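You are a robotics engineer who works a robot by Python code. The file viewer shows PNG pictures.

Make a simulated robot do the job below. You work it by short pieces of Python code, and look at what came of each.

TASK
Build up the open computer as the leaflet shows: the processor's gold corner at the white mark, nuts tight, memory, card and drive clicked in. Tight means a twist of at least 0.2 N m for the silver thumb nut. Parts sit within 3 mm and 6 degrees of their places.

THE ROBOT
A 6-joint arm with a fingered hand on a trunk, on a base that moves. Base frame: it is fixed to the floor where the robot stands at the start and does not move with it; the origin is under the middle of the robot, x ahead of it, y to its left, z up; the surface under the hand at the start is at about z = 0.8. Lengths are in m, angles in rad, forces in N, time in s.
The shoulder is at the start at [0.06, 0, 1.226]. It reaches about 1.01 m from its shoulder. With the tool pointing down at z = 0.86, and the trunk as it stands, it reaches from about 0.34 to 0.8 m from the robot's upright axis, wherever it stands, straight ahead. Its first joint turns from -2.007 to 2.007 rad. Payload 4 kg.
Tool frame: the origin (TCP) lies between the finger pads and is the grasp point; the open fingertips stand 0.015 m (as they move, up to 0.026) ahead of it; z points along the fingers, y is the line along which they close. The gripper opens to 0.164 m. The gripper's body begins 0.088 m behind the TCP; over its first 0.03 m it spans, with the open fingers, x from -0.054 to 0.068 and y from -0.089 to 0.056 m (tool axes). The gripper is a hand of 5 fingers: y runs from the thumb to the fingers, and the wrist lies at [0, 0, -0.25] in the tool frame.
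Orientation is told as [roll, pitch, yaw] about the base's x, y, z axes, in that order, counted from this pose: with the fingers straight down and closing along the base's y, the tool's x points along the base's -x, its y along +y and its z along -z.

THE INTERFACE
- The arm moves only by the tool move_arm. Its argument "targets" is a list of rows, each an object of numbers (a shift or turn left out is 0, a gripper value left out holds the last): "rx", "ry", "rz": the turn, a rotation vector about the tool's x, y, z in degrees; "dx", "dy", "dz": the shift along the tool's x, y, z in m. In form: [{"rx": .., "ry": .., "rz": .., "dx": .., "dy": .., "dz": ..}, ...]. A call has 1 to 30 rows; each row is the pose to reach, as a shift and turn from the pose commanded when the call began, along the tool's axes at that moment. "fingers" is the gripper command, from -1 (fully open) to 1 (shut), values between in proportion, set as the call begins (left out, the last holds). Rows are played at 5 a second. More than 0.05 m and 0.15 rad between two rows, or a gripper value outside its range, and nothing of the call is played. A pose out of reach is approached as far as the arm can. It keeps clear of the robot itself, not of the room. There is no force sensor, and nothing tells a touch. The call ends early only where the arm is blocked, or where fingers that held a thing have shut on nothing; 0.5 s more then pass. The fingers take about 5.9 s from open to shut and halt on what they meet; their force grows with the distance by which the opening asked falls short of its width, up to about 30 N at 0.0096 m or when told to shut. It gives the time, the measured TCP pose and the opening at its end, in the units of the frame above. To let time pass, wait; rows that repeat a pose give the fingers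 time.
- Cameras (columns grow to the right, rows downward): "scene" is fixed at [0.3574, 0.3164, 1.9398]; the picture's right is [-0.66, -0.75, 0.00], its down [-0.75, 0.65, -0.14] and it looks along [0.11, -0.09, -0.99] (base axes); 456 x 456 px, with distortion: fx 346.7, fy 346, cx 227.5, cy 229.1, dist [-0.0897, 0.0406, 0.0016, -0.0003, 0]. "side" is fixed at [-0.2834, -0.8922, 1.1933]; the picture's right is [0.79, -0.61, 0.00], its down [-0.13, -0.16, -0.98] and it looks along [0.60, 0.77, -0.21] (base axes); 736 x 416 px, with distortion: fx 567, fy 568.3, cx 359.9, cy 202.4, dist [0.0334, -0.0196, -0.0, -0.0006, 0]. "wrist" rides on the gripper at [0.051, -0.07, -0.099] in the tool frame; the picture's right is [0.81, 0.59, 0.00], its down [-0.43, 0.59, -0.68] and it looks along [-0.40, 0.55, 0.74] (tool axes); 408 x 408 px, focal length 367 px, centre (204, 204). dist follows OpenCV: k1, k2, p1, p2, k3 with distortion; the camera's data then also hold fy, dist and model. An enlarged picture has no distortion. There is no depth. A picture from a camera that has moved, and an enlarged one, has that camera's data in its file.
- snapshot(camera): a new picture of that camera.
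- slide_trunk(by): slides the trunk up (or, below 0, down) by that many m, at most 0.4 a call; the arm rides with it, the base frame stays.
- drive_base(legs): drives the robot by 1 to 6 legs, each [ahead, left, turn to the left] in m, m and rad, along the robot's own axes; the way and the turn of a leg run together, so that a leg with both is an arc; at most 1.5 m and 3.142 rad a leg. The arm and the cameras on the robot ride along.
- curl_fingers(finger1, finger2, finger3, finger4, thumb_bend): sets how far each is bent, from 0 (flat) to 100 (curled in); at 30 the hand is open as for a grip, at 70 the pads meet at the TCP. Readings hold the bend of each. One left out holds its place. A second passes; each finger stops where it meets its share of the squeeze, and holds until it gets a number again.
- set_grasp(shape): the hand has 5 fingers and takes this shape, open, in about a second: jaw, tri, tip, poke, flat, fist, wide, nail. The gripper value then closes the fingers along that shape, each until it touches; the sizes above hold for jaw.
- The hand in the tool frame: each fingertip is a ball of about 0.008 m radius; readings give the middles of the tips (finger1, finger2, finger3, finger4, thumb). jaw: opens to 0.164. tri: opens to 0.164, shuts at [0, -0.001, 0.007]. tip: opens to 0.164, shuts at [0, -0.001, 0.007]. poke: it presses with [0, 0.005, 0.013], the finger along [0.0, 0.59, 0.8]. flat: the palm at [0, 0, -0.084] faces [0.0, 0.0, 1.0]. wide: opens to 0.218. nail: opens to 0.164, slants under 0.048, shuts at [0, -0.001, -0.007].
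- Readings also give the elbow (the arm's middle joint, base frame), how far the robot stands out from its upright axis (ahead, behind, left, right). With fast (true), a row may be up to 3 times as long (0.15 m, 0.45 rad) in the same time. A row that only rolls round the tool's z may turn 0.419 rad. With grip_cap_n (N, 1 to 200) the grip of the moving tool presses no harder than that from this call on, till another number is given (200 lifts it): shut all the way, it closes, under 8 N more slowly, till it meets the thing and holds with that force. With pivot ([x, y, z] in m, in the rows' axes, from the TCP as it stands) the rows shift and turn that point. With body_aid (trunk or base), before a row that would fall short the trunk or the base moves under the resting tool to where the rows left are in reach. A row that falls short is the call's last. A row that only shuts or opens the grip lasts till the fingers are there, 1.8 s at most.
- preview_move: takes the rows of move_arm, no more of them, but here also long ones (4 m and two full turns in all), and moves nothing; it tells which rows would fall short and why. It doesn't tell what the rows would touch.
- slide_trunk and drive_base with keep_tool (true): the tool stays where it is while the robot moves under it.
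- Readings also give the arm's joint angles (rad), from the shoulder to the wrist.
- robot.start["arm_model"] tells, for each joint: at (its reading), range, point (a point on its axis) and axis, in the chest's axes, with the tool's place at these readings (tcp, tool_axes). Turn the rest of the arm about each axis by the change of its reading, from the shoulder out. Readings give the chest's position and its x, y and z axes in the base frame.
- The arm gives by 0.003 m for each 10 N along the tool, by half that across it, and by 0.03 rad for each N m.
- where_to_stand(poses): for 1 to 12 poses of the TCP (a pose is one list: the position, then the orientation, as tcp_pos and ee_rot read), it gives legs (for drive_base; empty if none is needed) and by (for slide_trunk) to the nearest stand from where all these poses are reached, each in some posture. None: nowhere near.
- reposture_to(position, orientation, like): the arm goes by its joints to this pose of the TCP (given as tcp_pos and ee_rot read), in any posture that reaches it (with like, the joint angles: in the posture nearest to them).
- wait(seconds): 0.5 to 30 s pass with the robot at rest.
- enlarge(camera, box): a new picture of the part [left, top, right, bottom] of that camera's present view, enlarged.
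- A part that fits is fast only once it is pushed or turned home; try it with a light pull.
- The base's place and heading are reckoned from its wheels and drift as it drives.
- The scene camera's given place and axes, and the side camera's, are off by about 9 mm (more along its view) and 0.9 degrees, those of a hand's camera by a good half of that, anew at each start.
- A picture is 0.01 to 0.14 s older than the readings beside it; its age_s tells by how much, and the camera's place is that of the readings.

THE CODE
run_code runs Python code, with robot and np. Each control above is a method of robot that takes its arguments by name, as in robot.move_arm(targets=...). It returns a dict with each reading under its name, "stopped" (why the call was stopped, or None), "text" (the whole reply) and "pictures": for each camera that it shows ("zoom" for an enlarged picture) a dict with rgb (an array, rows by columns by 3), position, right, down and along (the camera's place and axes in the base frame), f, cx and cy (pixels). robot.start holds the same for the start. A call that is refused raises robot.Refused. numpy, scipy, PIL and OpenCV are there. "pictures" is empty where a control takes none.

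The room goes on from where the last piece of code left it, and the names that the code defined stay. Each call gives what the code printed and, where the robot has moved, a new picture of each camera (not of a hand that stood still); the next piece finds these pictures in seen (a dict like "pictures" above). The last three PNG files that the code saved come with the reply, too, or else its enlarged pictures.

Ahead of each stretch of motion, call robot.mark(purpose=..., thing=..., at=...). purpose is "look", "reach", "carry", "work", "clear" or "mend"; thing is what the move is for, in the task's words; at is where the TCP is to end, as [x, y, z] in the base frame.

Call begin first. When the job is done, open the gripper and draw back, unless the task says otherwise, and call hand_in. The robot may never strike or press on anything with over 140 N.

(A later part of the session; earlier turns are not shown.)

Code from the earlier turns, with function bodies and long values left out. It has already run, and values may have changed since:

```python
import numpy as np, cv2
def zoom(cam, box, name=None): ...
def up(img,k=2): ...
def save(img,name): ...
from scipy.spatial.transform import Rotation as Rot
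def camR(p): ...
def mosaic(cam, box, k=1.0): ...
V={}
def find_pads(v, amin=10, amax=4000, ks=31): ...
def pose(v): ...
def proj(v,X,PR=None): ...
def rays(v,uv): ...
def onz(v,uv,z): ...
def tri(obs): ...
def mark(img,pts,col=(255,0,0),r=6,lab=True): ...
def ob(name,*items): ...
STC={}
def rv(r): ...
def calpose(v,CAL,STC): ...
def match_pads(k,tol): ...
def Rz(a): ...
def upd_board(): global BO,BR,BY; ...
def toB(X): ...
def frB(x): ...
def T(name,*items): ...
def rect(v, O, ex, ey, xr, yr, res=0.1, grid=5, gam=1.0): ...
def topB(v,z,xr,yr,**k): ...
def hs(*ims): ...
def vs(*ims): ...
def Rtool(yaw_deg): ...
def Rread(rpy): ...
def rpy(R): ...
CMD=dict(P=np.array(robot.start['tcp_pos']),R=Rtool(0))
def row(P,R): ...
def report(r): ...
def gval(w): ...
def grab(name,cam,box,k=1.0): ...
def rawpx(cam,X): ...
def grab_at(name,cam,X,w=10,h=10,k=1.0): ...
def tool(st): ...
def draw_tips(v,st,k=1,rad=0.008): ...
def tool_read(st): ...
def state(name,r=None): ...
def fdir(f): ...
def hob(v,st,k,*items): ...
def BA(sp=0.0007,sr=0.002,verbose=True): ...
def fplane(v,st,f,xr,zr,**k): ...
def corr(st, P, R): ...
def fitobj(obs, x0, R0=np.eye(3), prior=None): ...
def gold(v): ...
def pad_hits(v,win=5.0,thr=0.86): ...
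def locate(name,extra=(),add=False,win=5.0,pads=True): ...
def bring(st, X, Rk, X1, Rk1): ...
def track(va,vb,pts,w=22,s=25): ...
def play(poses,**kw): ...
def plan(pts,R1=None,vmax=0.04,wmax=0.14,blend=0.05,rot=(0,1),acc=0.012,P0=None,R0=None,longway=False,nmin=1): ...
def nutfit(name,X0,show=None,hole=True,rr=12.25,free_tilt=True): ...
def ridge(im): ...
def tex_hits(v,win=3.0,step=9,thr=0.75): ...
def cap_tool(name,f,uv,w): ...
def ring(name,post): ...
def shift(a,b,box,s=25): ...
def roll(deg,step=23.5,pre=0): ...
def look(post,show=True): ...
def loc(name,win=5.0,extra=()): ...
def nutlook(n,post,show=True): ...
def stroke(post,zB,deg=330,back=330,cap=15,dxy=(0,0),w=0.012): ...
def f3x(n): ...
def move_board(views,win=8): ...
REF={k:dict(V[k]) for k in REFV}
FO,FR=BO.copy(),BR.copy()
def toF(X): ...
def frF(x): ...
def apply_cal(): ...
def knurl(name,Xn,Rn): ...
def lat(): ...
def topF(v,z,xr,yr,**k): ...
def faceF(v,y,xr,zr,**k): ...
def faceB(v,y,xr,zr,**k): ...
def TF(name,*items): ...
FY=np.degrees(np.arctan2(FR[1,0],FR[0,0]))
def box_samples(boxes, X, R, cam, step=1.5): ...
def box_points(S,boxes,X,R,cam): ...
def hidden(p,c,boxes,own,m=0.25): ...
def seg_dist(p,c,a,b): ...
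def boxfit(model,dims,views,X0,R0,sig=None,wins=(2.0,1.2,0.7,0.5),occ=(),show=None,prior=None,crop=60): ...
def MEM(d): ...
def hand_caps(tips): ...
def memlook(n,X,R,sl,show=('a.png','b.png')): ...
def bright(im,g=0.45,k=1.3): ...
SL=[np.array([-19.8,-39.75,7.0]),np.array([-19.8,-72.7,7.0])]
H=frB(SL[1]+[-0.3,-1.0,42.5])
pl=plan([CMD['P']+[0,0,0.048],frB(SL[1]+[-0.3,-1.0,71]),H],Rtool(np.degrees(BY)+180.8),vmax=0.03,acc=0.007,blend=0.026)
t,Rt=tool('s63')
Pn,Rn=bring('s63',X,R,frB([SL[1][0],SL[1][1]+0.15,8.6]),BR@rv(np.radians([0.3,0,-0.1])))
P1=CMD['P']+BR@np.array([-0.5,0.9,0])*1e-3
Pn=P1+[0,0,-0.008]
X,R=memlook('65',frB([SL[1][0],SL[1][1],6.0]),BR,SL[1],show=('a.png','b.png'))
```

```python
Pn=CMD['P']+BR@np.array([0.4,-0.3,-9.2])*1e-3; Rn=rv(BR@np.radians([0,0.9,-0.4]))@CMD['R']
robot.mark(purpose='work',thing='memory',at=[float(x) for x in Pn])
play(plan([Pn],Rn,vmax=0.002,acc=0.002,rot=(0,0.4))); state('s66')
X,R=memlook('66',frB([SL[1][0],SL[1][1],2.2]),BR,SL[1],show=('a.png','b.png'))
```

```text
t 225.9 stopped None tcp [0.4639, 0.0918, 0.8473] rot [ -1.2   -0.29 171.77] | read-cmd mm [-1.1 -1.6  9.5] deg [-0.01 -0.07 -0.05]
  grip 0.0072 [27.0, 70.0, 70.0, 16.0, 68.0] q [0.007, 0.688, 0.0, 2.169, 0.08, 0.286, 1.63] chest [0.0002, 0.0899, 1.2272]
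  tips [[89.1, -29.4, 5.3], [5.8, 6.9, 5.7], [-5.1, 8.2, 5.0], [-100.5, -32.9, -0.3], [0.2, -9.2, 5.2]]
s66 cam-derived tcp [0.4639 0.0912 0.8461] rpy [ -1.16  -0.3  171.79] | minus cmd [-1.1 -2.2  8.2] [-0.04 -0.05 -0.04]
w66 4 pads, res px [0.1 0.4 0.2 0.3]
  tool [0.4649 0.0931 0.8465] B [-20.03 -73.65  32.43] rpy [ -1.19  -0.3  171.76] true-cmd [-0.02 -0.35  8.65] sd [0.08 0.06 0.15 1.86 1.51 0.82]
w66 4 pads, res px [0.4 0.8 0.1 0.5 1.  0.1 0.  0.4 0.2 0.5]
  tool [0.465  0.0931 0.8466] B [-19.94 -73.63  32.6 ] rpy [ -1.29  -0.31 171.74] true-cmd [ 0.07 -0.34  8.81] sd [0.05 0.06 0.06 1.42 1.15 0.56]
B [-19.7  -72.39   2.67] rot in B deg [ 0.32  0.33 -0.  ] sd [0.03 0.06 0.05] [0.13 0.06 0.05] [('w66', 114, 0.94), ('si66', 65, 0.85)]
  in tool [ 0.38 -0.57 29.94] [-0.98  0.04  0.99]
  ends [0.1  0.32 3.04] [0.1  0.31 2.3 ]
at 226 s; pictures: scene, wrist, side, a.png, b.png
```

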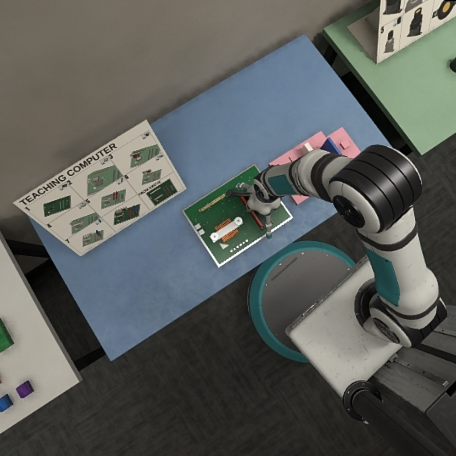

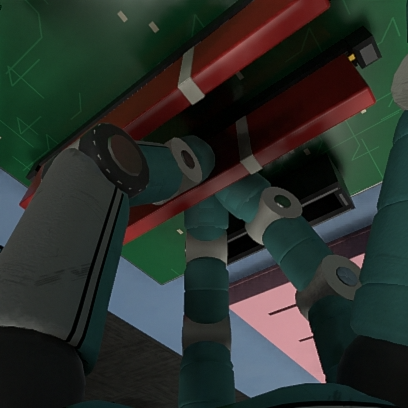

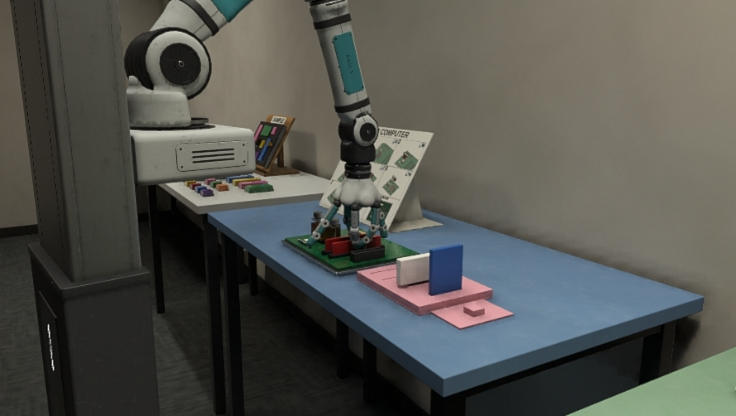

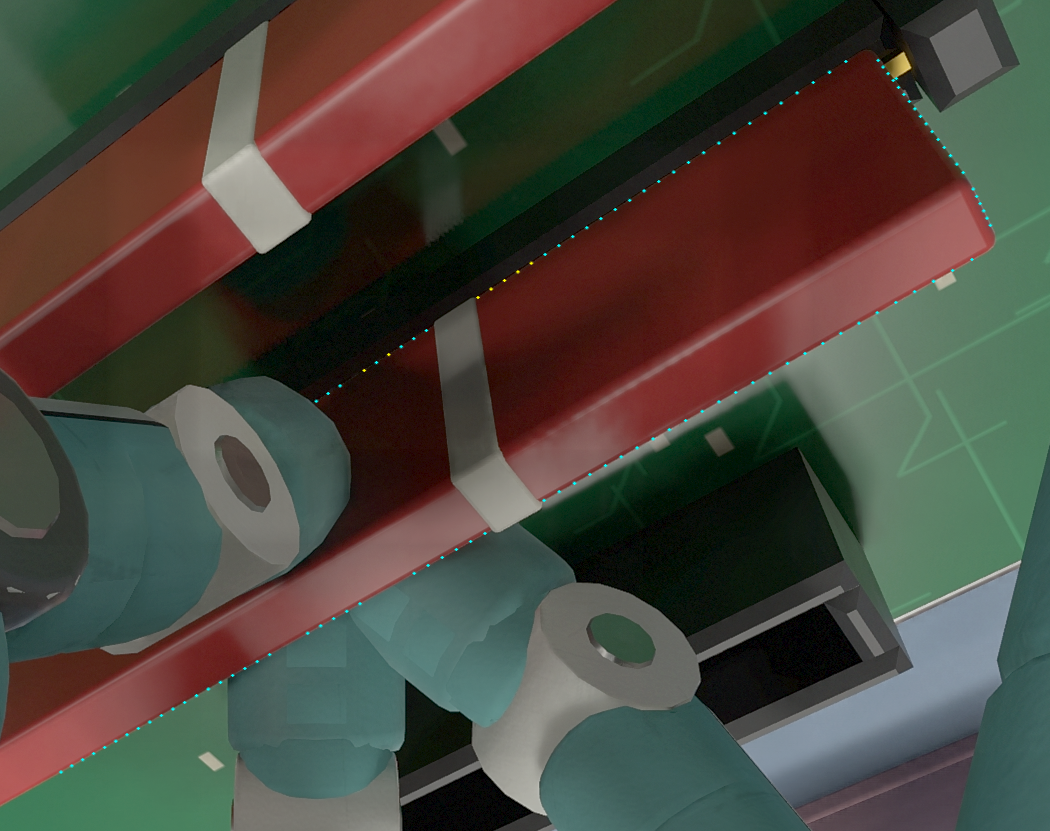

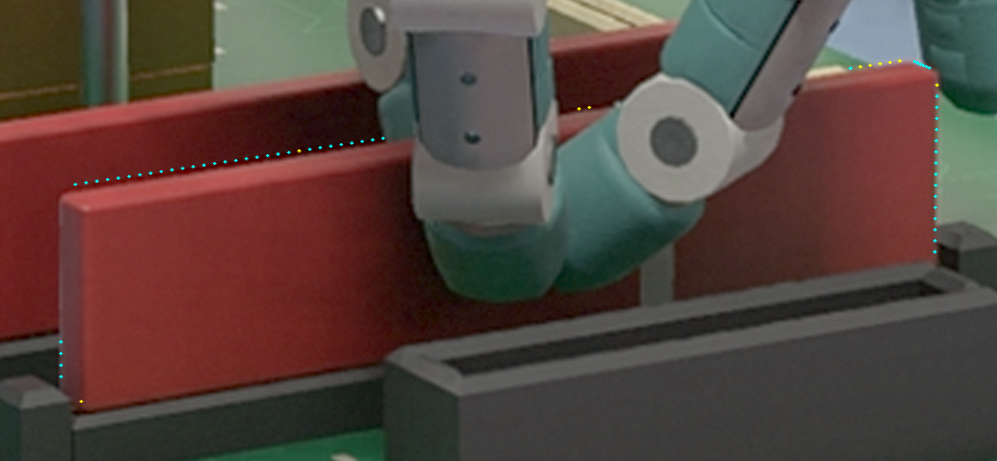

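```python
Pn=CMD['P'].copy(); Pn[2]=frB([0,0,36.0])[2]
robot.mark(purpose='work',thing='memory',at=[float(x) for x in Pn])
play(plan([Pn],vmax=0.005,acc=0.003)); state('s67')
v=grab('w67','wrist',[0,0,408,408],k=1.5); loc('w67'); grab_at('si67','side',frB(SL[1]+[0,0,20]))
save(vs(*[bright(faceB(V[k],y-3.5,(-100,60),(0,40),res=0.1,grid=5),0.5,1.2) for k,y in (('si60',SL[0][1]),('si66',SL[1][1]),('si67',SL[1][1]))]),'a.png')
v=grab('lf67','scene',[10,115,195,260]); print(v['rgb'].shape); save(up(v['rgb'],1.4),'b.png')
```

```text
t 227.1 stopped None tcp [0.4649, 0.0908, 0.8479] rot [ -1.09  -0.46 171.83] | read-cmd mm [-0.1 -2.6 -2.1] deg [-0.09  0.12  0.  ]
  grip 0.007 [27.0, 70.0, 70.0, 16.0, 68.0] q [0.007, 0.677, 0.0, 2.178, 0.075, 0.291, 1.634] chest [0.0023, 0.0902, 1.2263]
  tips [[89.1, -29.4, 5.3], [5.9, 8.3, 6.0], [-5.2, 7.3, 6.1], [-100.5, -32.9, -0.3], [0.2, -9.2, 5.2]]
s67 cam-derived tcp [0.4644 0.0916 0.8475] rpy [ -1.15  -0.44 171.75] | minus cmd [-0.6 -1.8 -2.5] [-0.03  0.09 -0.08]
w67 4 pads, res px [0.2 0.3 0.2 0.2]
  tool [0.4646 0.0926 0.8481] B [-20.25 -74.16  34.08] rpy [ -1.16  -0.47 171.73] true-cmd [-0.31 -0.82 -1.92] sd [0.08 0.06 0.15 1.84 1.54 0.82]
w67 4 pads, res px [0.5 0.6 0.3 0.2 0.2 0.1 0.1 0.3 0.1 0.5]
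  tool [0.4647 0.0926 0.8482] B [-20.19 -74.15  34.18] rpy [ -1.21  -0.48 171.74] true-cmd [-0.24 -0.82 -1.82] sd [0.05 0.06 0.06 1.27 1.12 0.53]
(919, 1162, 3)
at 227 s; pictures: scene, wrist, side, a.png, b.png
```

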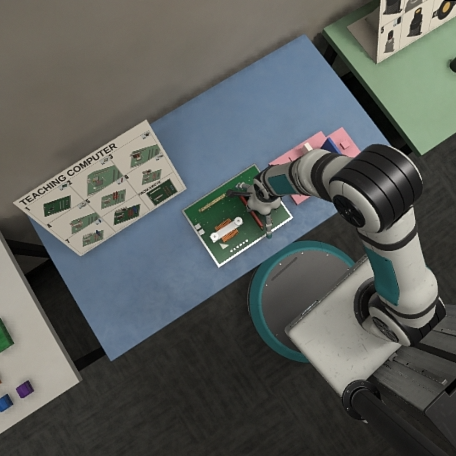

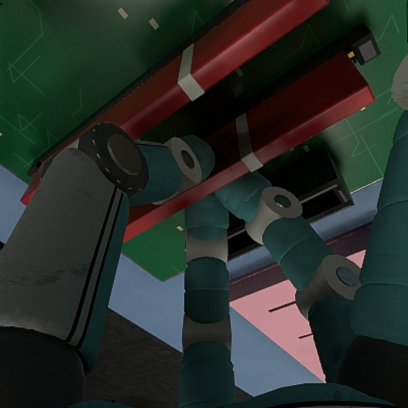

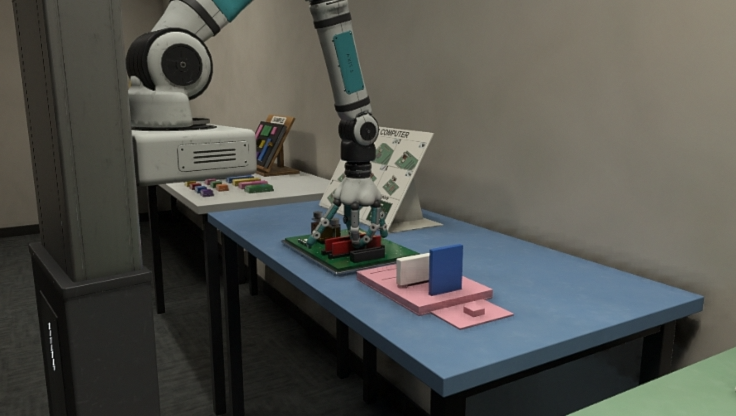

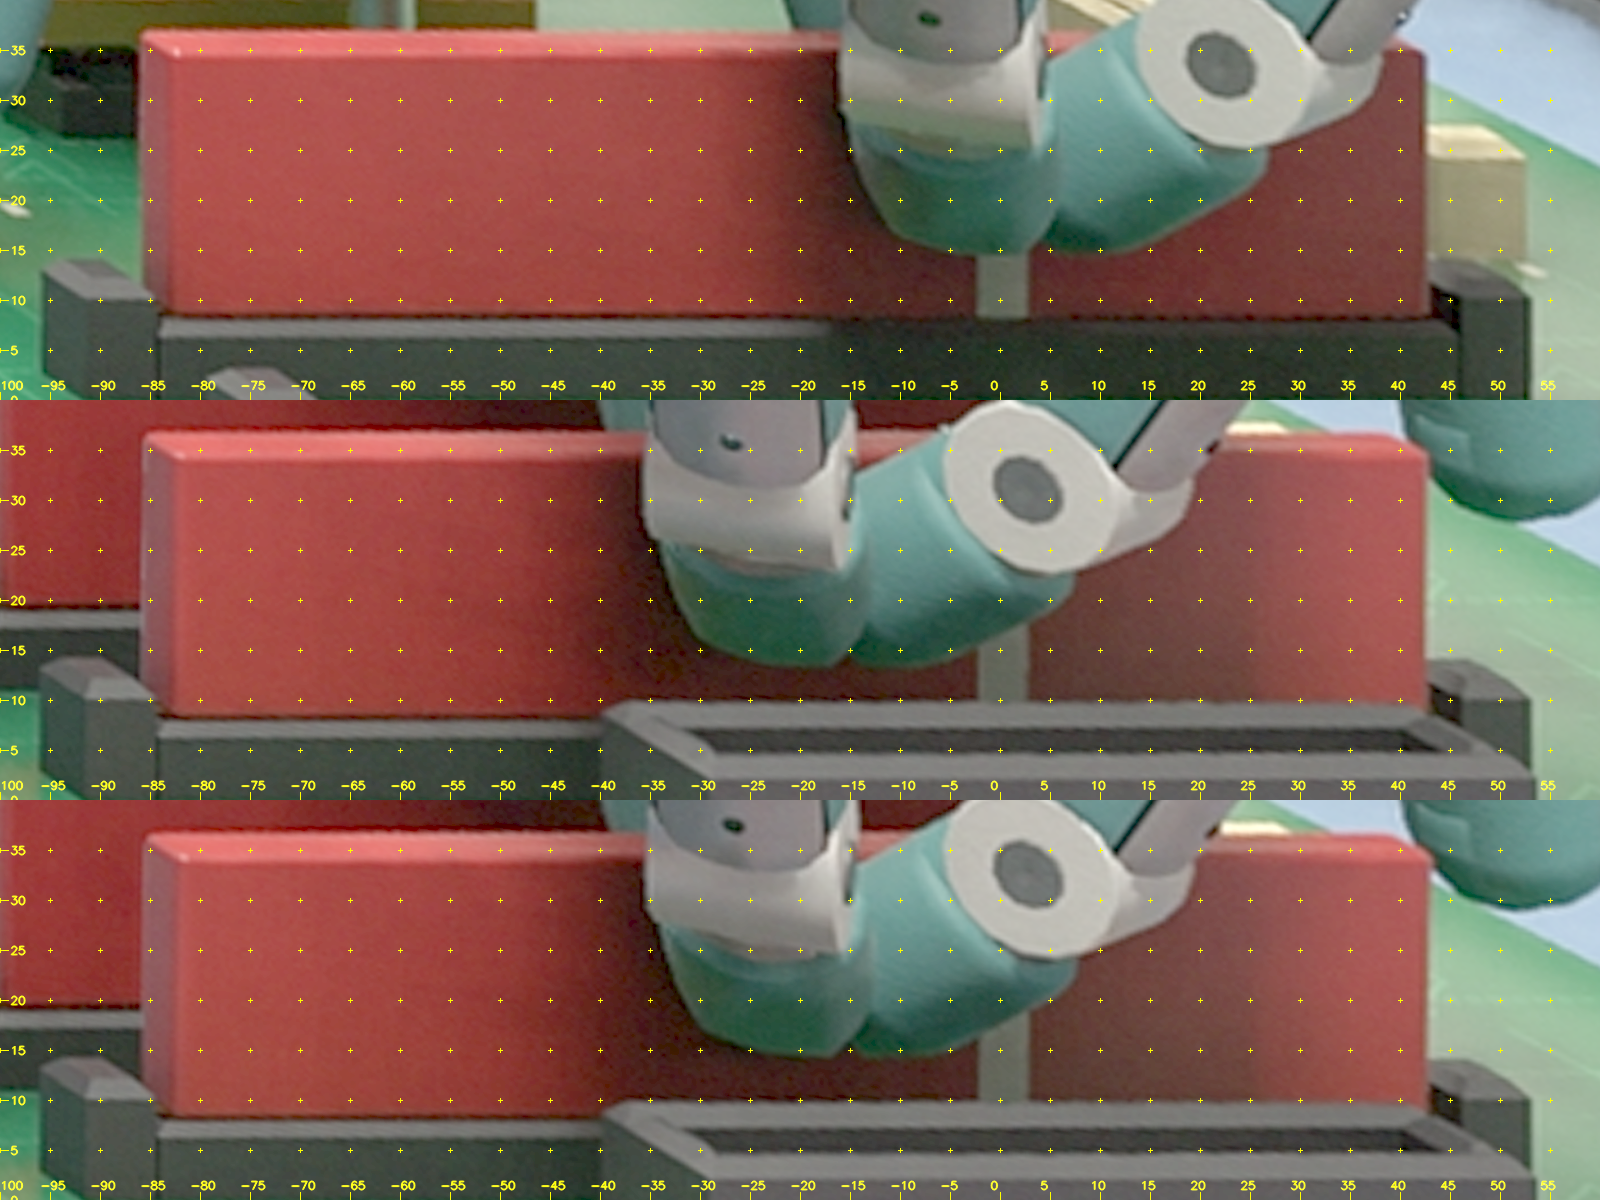

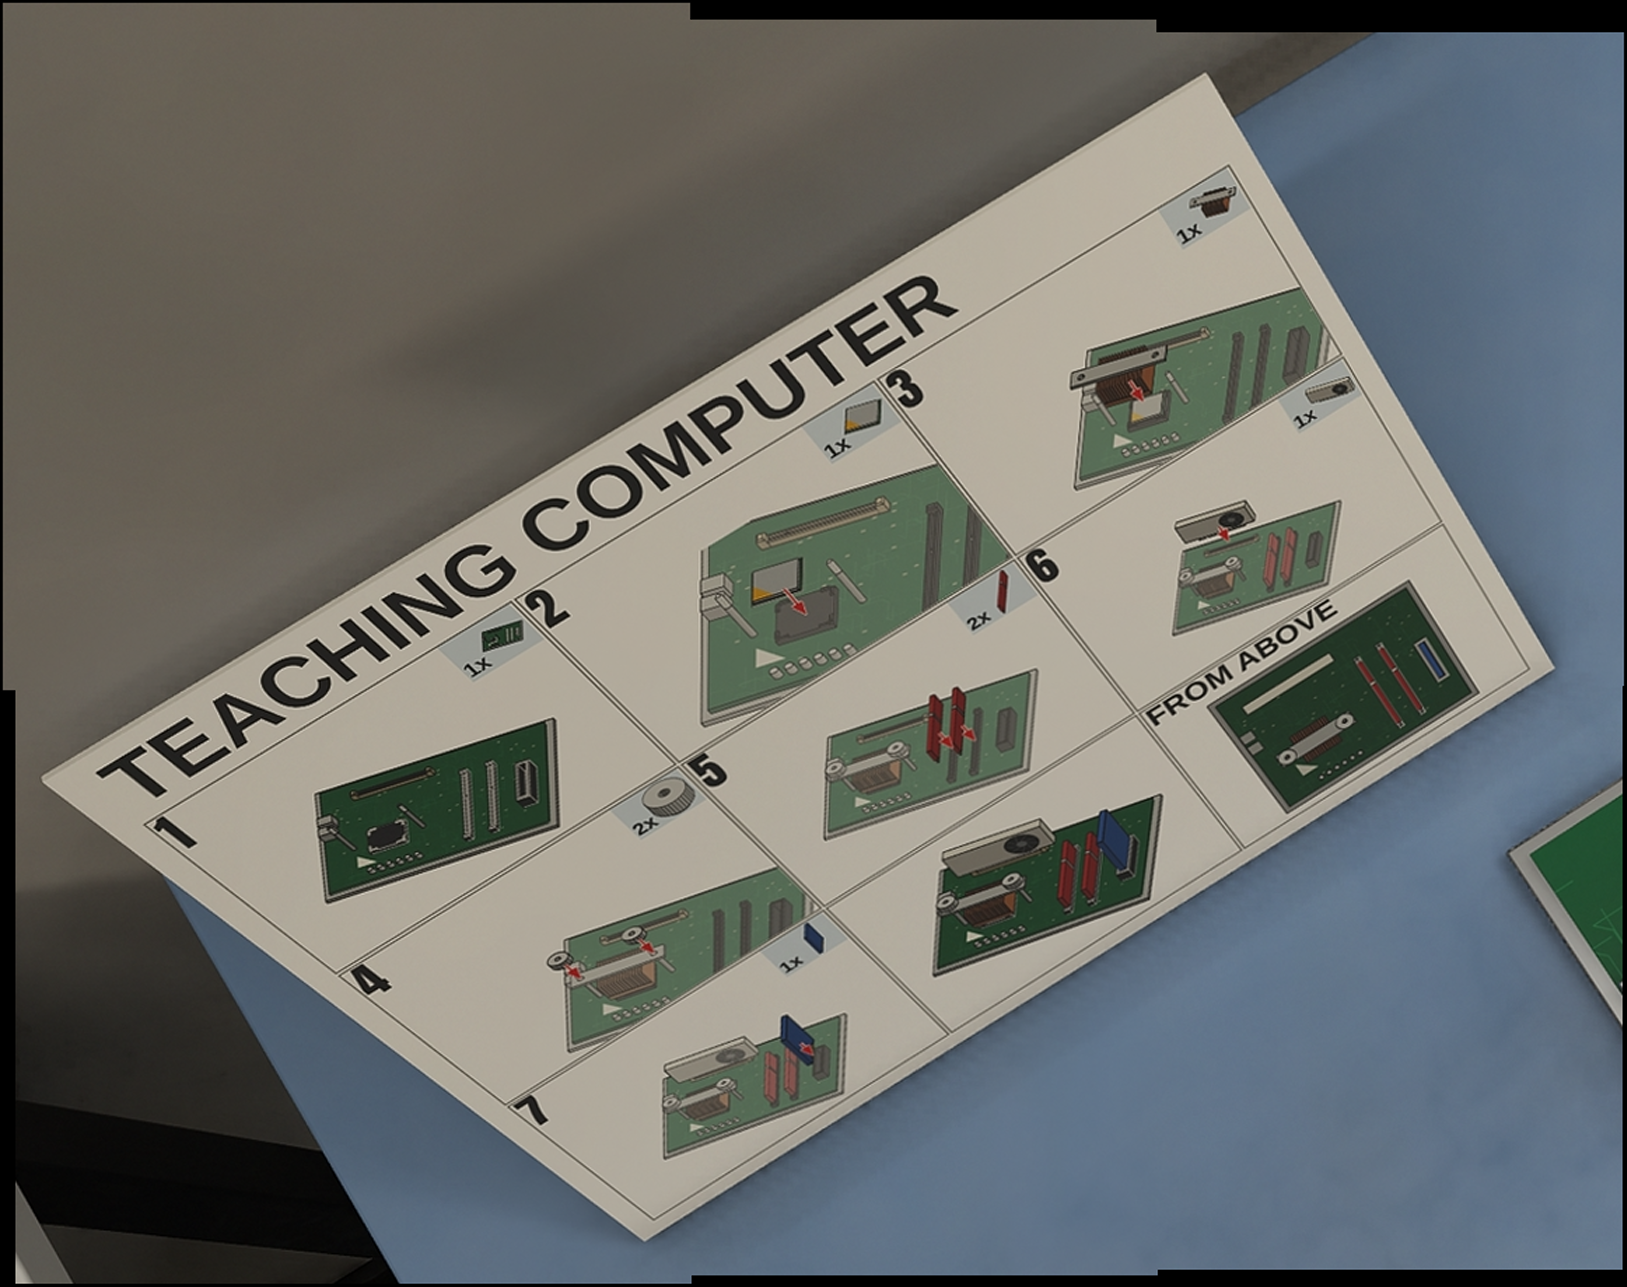

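```python
grab('si67b','side',[350,235,500,325]); grab('sc67b','scene',[262,120,368,208])
def BOX(d): return [([-d[0],-d[1],-d[2]],[d[0],d[1],0],1.5)]
XC,RCd,d=boxfit(BOX,[64.5,8,50],['si67b','sc67b'],frF([0.2,-313.6,57.4]),FR,sig=[1,.5,1],wins=(1.2,0.8,0.5),prior=0.01); print(toF(XC))
save(vs(topF(V['sc67b'],57.4,(-75,75),(-330,-280),res=0.12,grid=5),topF(V['sc67b'],87,(-75,75),(-385,-330),res=0.12,grid=5),faceF(V['si67b'],-321.6,(-75,75),(-5,65),res=0.12,grid=5,gam=0.6)),'a.png')
def topBy(v,z,yr,xr,**k): return rect(v,frB([0,0,z]),BR[:,1],-BR[:,0],yr,(-xr[1],-xr[0]),**k)
save(vs(*[topBy(v,7.9,(-10,110),(62,88),res=0.08,grid=5,gam=0.8) for v in (REF['w0'],REF['w14'],V['sc53'],REF['w19'])]),'b.png')
save(vs(*[topB(v,22,(-70,30),(-135,-102),res=0.08,grid=5,gam=0.5) for v in (REF['w0'],V['sc53'],V['w66'],V['w50'])]),'c.png')
```

```text
B [  -2.15 -309.44   58.08] rot in B deg [-0.57  0.14 -0.25] sd [0.07 0.09 0.05] [0.19 0.05 0.11] [('si67b', 130, 0.99), ('sc67b', 49, 0.71)]
  in tool [ 21.94 234.38 -29.03] [-1.79 -0.33  0.75]
  dims [64.7   7.66 50.  ] [0.07 0.1  0.08]
[  -0.2611 -314.374    58.0752]
at 227 s; pictures: a.png, b.png, c.png
```

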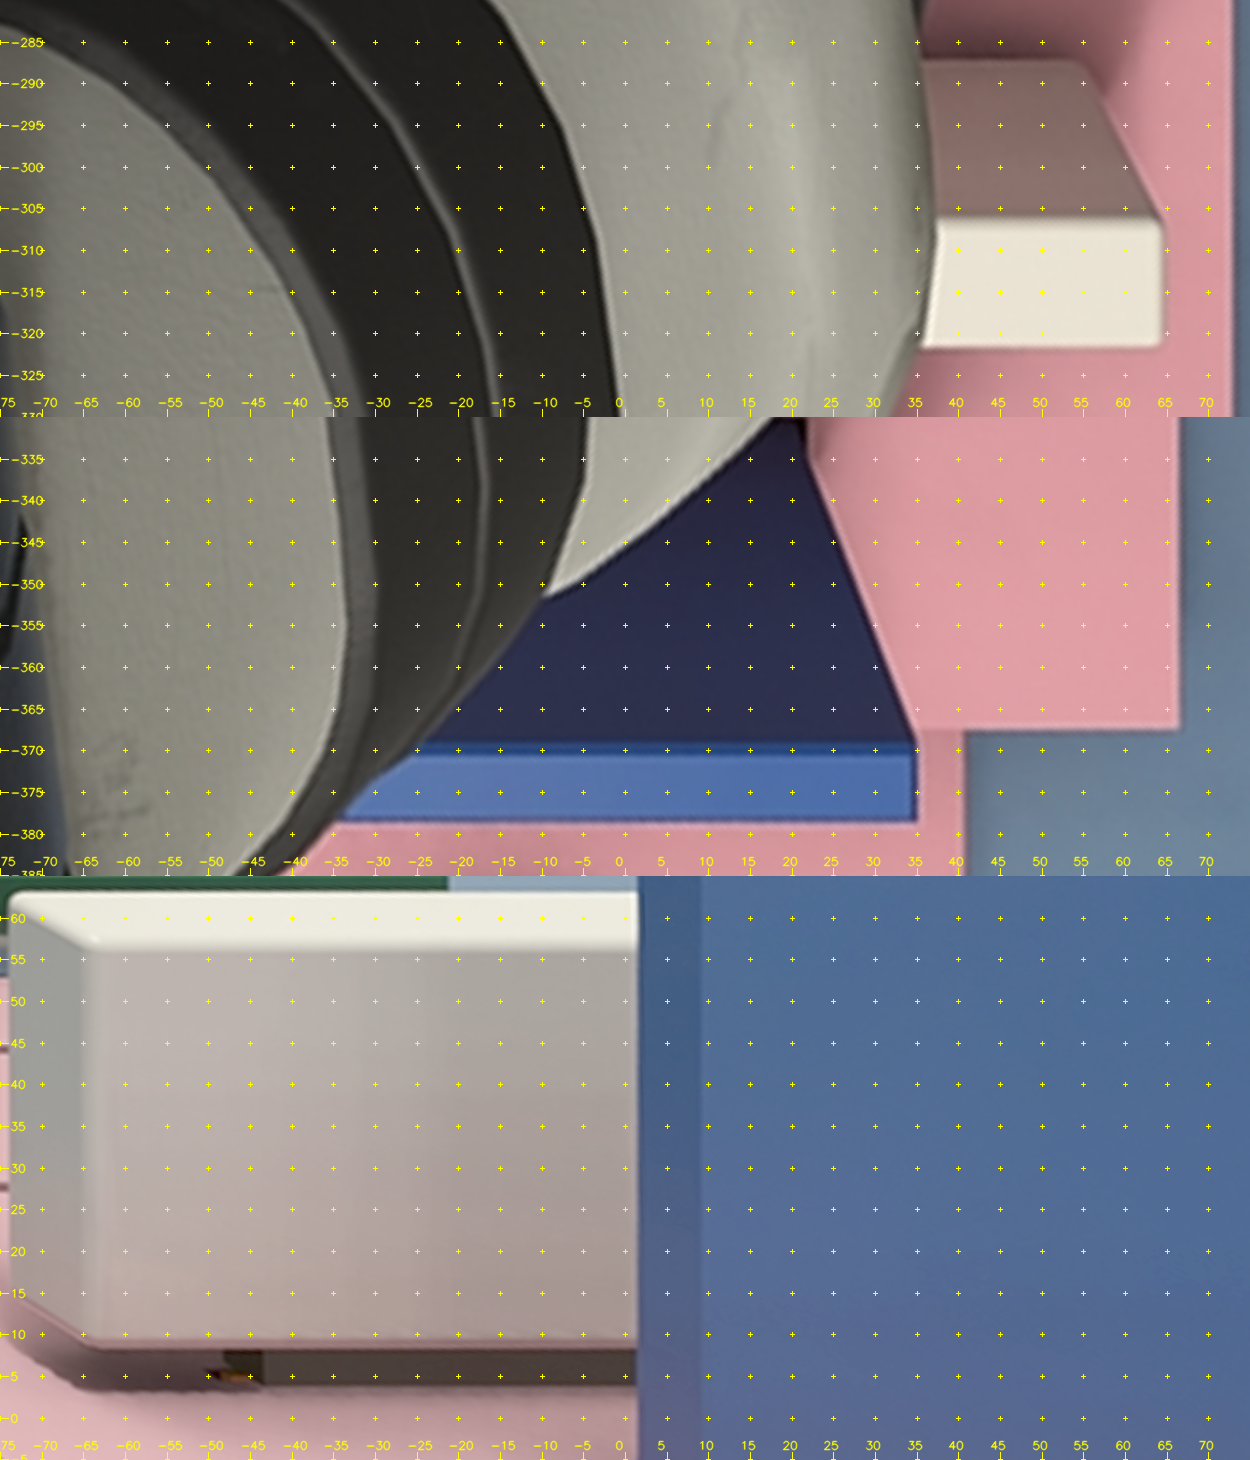

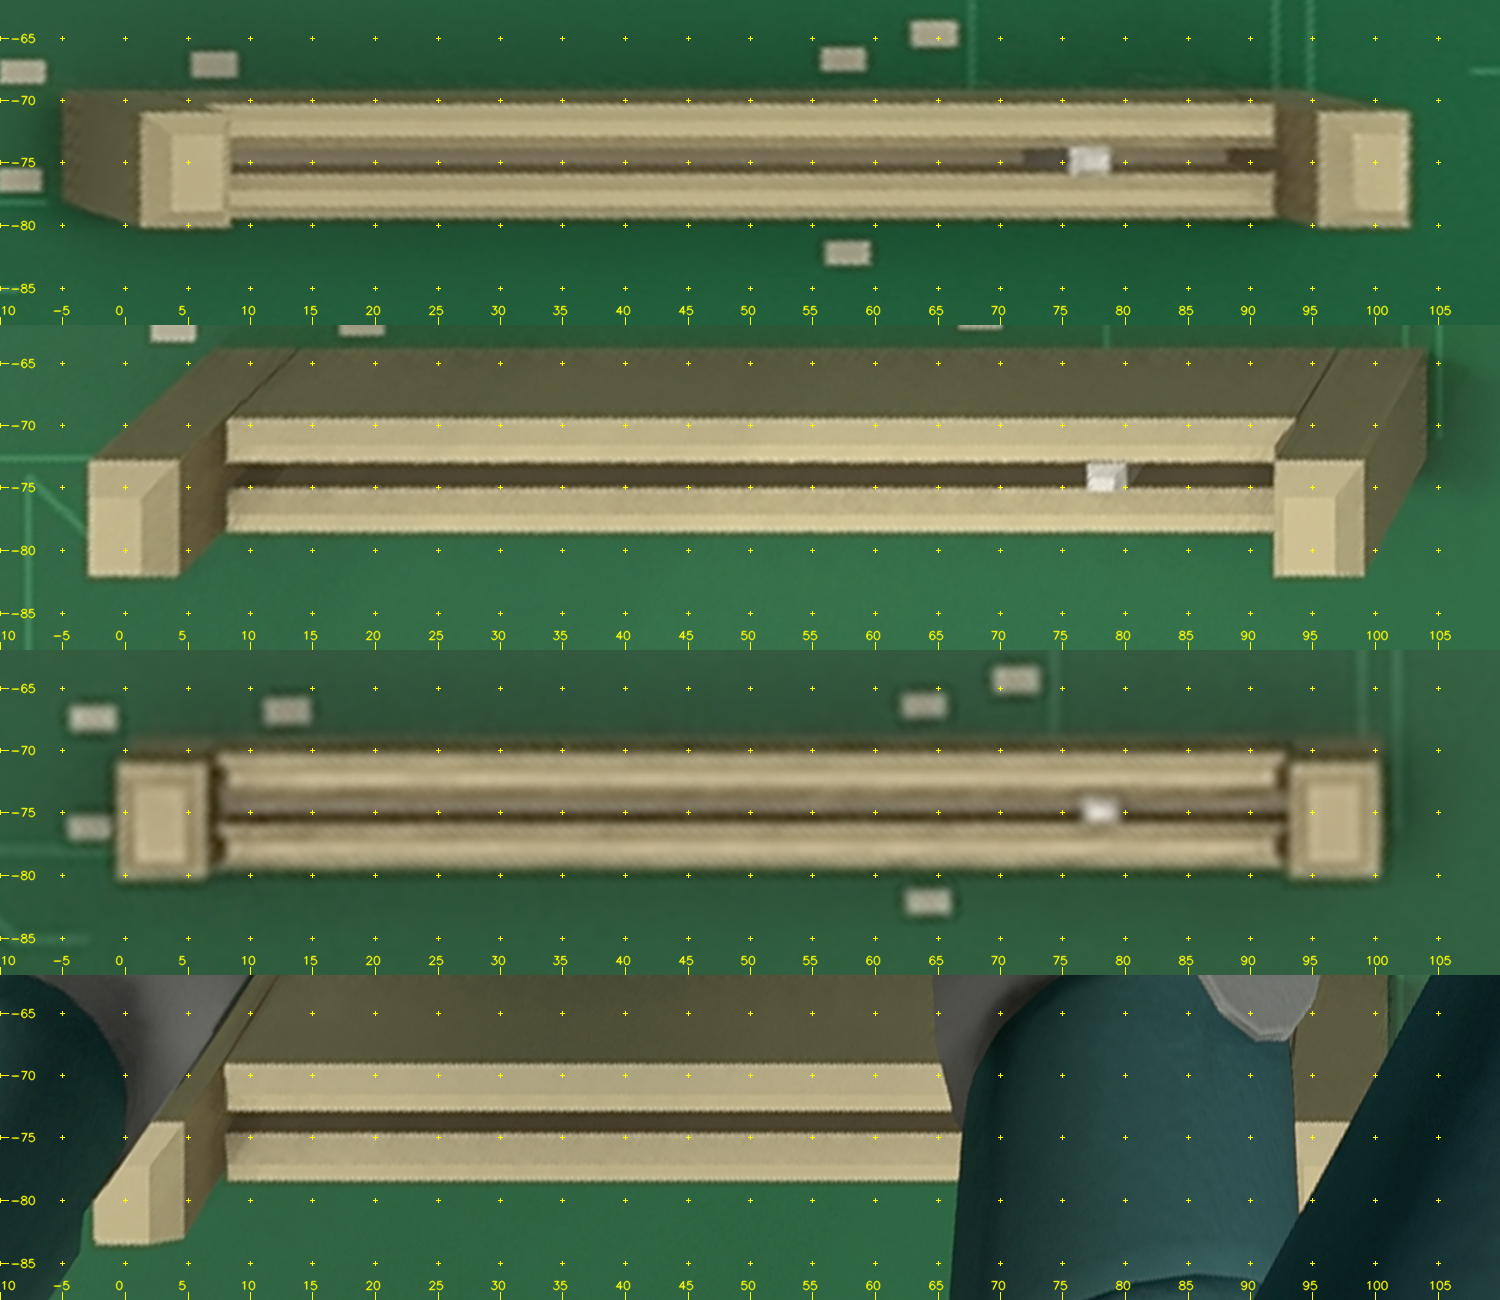

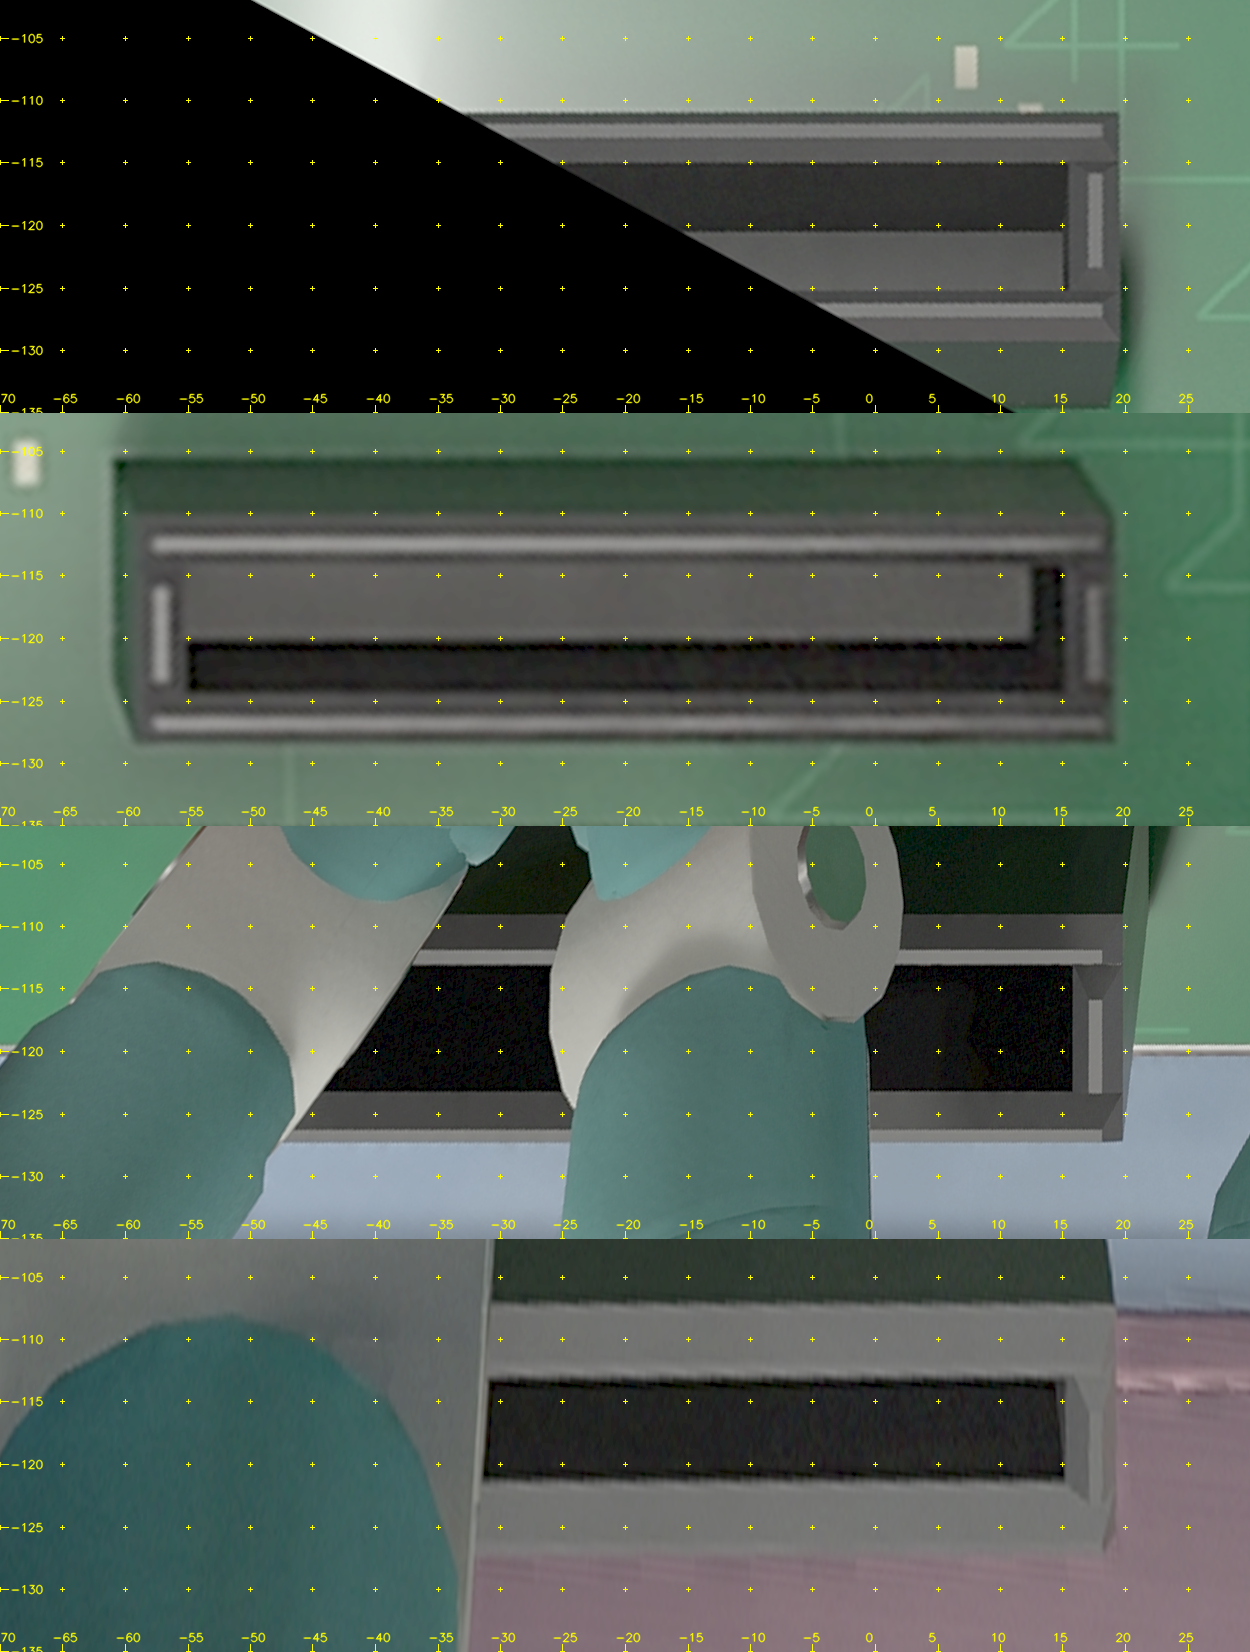

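```python
CS=np.array([75.0,49.95,7.9]); DS=np.array([-19.8,-119.65,22.0]); CF=np.array([0.0,-314.0,57.6]); DF=np.array([0.3,-374.0,87.0])
def plan2(pts,R1,n,dyaw,rr=(0,None),blend=0.04,ramp=2.5,pramp=3):
    # n rows; the yaw turns by dyaw (deg) over the rows rr, the rest of the turn is blended in
    d=plan(pts,None,vmax=0.0025,acc=1,blend=blend); D=np.array([CMD['P']]+[p for p,_ in d]); s=np.r_[0,np.cumsum(np.linalg.norm(np.diff(D,axis=0),axis=1))]
    tr=lambda k,r:(lambda v:np.cumsum(v)/v.sum())(np.minimum(1,np.minimum(np.arange(k)+.5,k-np.arange(k)-.5)/r))
    a,b=rr[0],rr[1] or n; g=np.r_[np.zeros(a),tr(b-a,ramp),np.ones(n-b)]; u=tr(n,pramp)
    w=Rot.from_matrix((Rz(np.radians(dyaw))@CMD['R']).T@R1).as_rotvec()
    out=[(np.array([np.interp(x*s[-1],s,D[:,j]) for j in range(3)]),Rz(np.radians(dyaw*y))@CMD['R']@rv(w*y)) for x,y in zip(u,g)]
    print('max step',np.diff(u).max()*s[-1],'rad',max(Rot.from_matrix(p[1].T@q[1]).magnitude() for p,q in zip(out,out[1:])))
    return out
U=CMD['P']+[0,0,0.030]
robot.mark(purpose='clear',thing='memory',at=[float(x) for x in U])
play([(CMD['P'],CMD['R'])]*4+plan([U],vmax=0.014,acc=0.006),fingers=gval(0.015))
RG=rv(FR[:,0]*np.radians(-4))@Rtool(FY); G=frF(CF+[0,2.6,-2.4]); H=G-RG[:,2]*0.028; print(RG[:,2]@FR,toF(H))
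robot.mark(purpose='reach',thing='card',at=[float(x) for x in G])
pl=plan2([frF([-18,-110,112]),frF([0,-305,112]),H],RG,28,180,rr=(1,27),blend=0.035)
print(np.round([np.r_[toF(p),rpy(R)[2]] for p,R in pl[::3]]))
play(pl,fingers=gval(0.026)); state('s68')
v=grab('w68','wrist',[0,0,408,408],k=1.5); STC.setdefault('s68',np.zeros(6)); save(bright(v['rgb'],0.6,1),'a.png')
v=grab_at('si68','side',frF([0,-320,70])); save(up((255*(v['rgb']/255.)**0.6).astype(np.uint8),2),'b.png')
```

```text
t 230.0 stopped None tcp [0.4644, 0.0941, 0.8796] rot [ -1.2   -0.34 171.83] | read-cmd mm [-0.6  0.7 -0.4] deg [ 0.   -0.01  0.  ]
  grip 0.0137 [0.0, 66.0, 67.0, 0.0, 67.0] q [0.007, 0.588, 0.0, 2.203, 0.063, 0.356, 1.648] chest [0.0027, 0.0912, 1.226]
  tips [[113.2, -37.2, -11.2], [9.0, 12.0, 7.5], [-8.9, 12.6, 7.5], [-113.4, -36.1, -10.9], [0.5, -15.1, 7.4]]
[-0.     -0.0698 -0.9976] [  -0.     -309.4468   83.1318]
max step 0.010780589318102971 rad 0.13344227832314728
[[ -20.  -79.   67.  172.]
 [ -19.  -94.   88. -174.]
 [ -17. -119.  108. -151.]
 [ -14. -150.  112. -129.]
 [ -11. -183.  112. -106.]
 [  -8. -215.  112.  -83.]
 [  -5. -247.  112.  -60.]
 [  -2. -279.  112.  -37.]
 [  -0. -307.   99.  -14.]
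 [  -0. -309.   83.   -8.]]
t 236.2 stopped None tcp [0.4526, -0.1385, 0.898] rot [-3.84  0.23 -7.73] | read-cmd mm [-1.2 -0.2  0.8] deg [0.19 0.21 0.01]
  grip 0.0261 [0.0, 64.0, 64.0, 0.0, 64.0] q [0.492, 0.609, 0.0, 2.073, -0.147, 0.443, -1.798] chest [0.0014, 0.0905, 1.2265]
  tips [[113.2, -37.2, -11.2], [12.5, 17.4, 6.9], [-12.8, 17.3, 5.7], [-113.4, -36.1, -10.9], [0.5, -20.4, 6.9]]
s68 cam-derived tcp [ 0.4536 -0.1385  0.8973] rpy [-3.81  0.28 -7.78] | minus cmd [-0.2 -0.2  0.1] [ 0.23  0.25 -0.03]
at 236 s; pictures: scene, wrist, side, a.png, b.png
```

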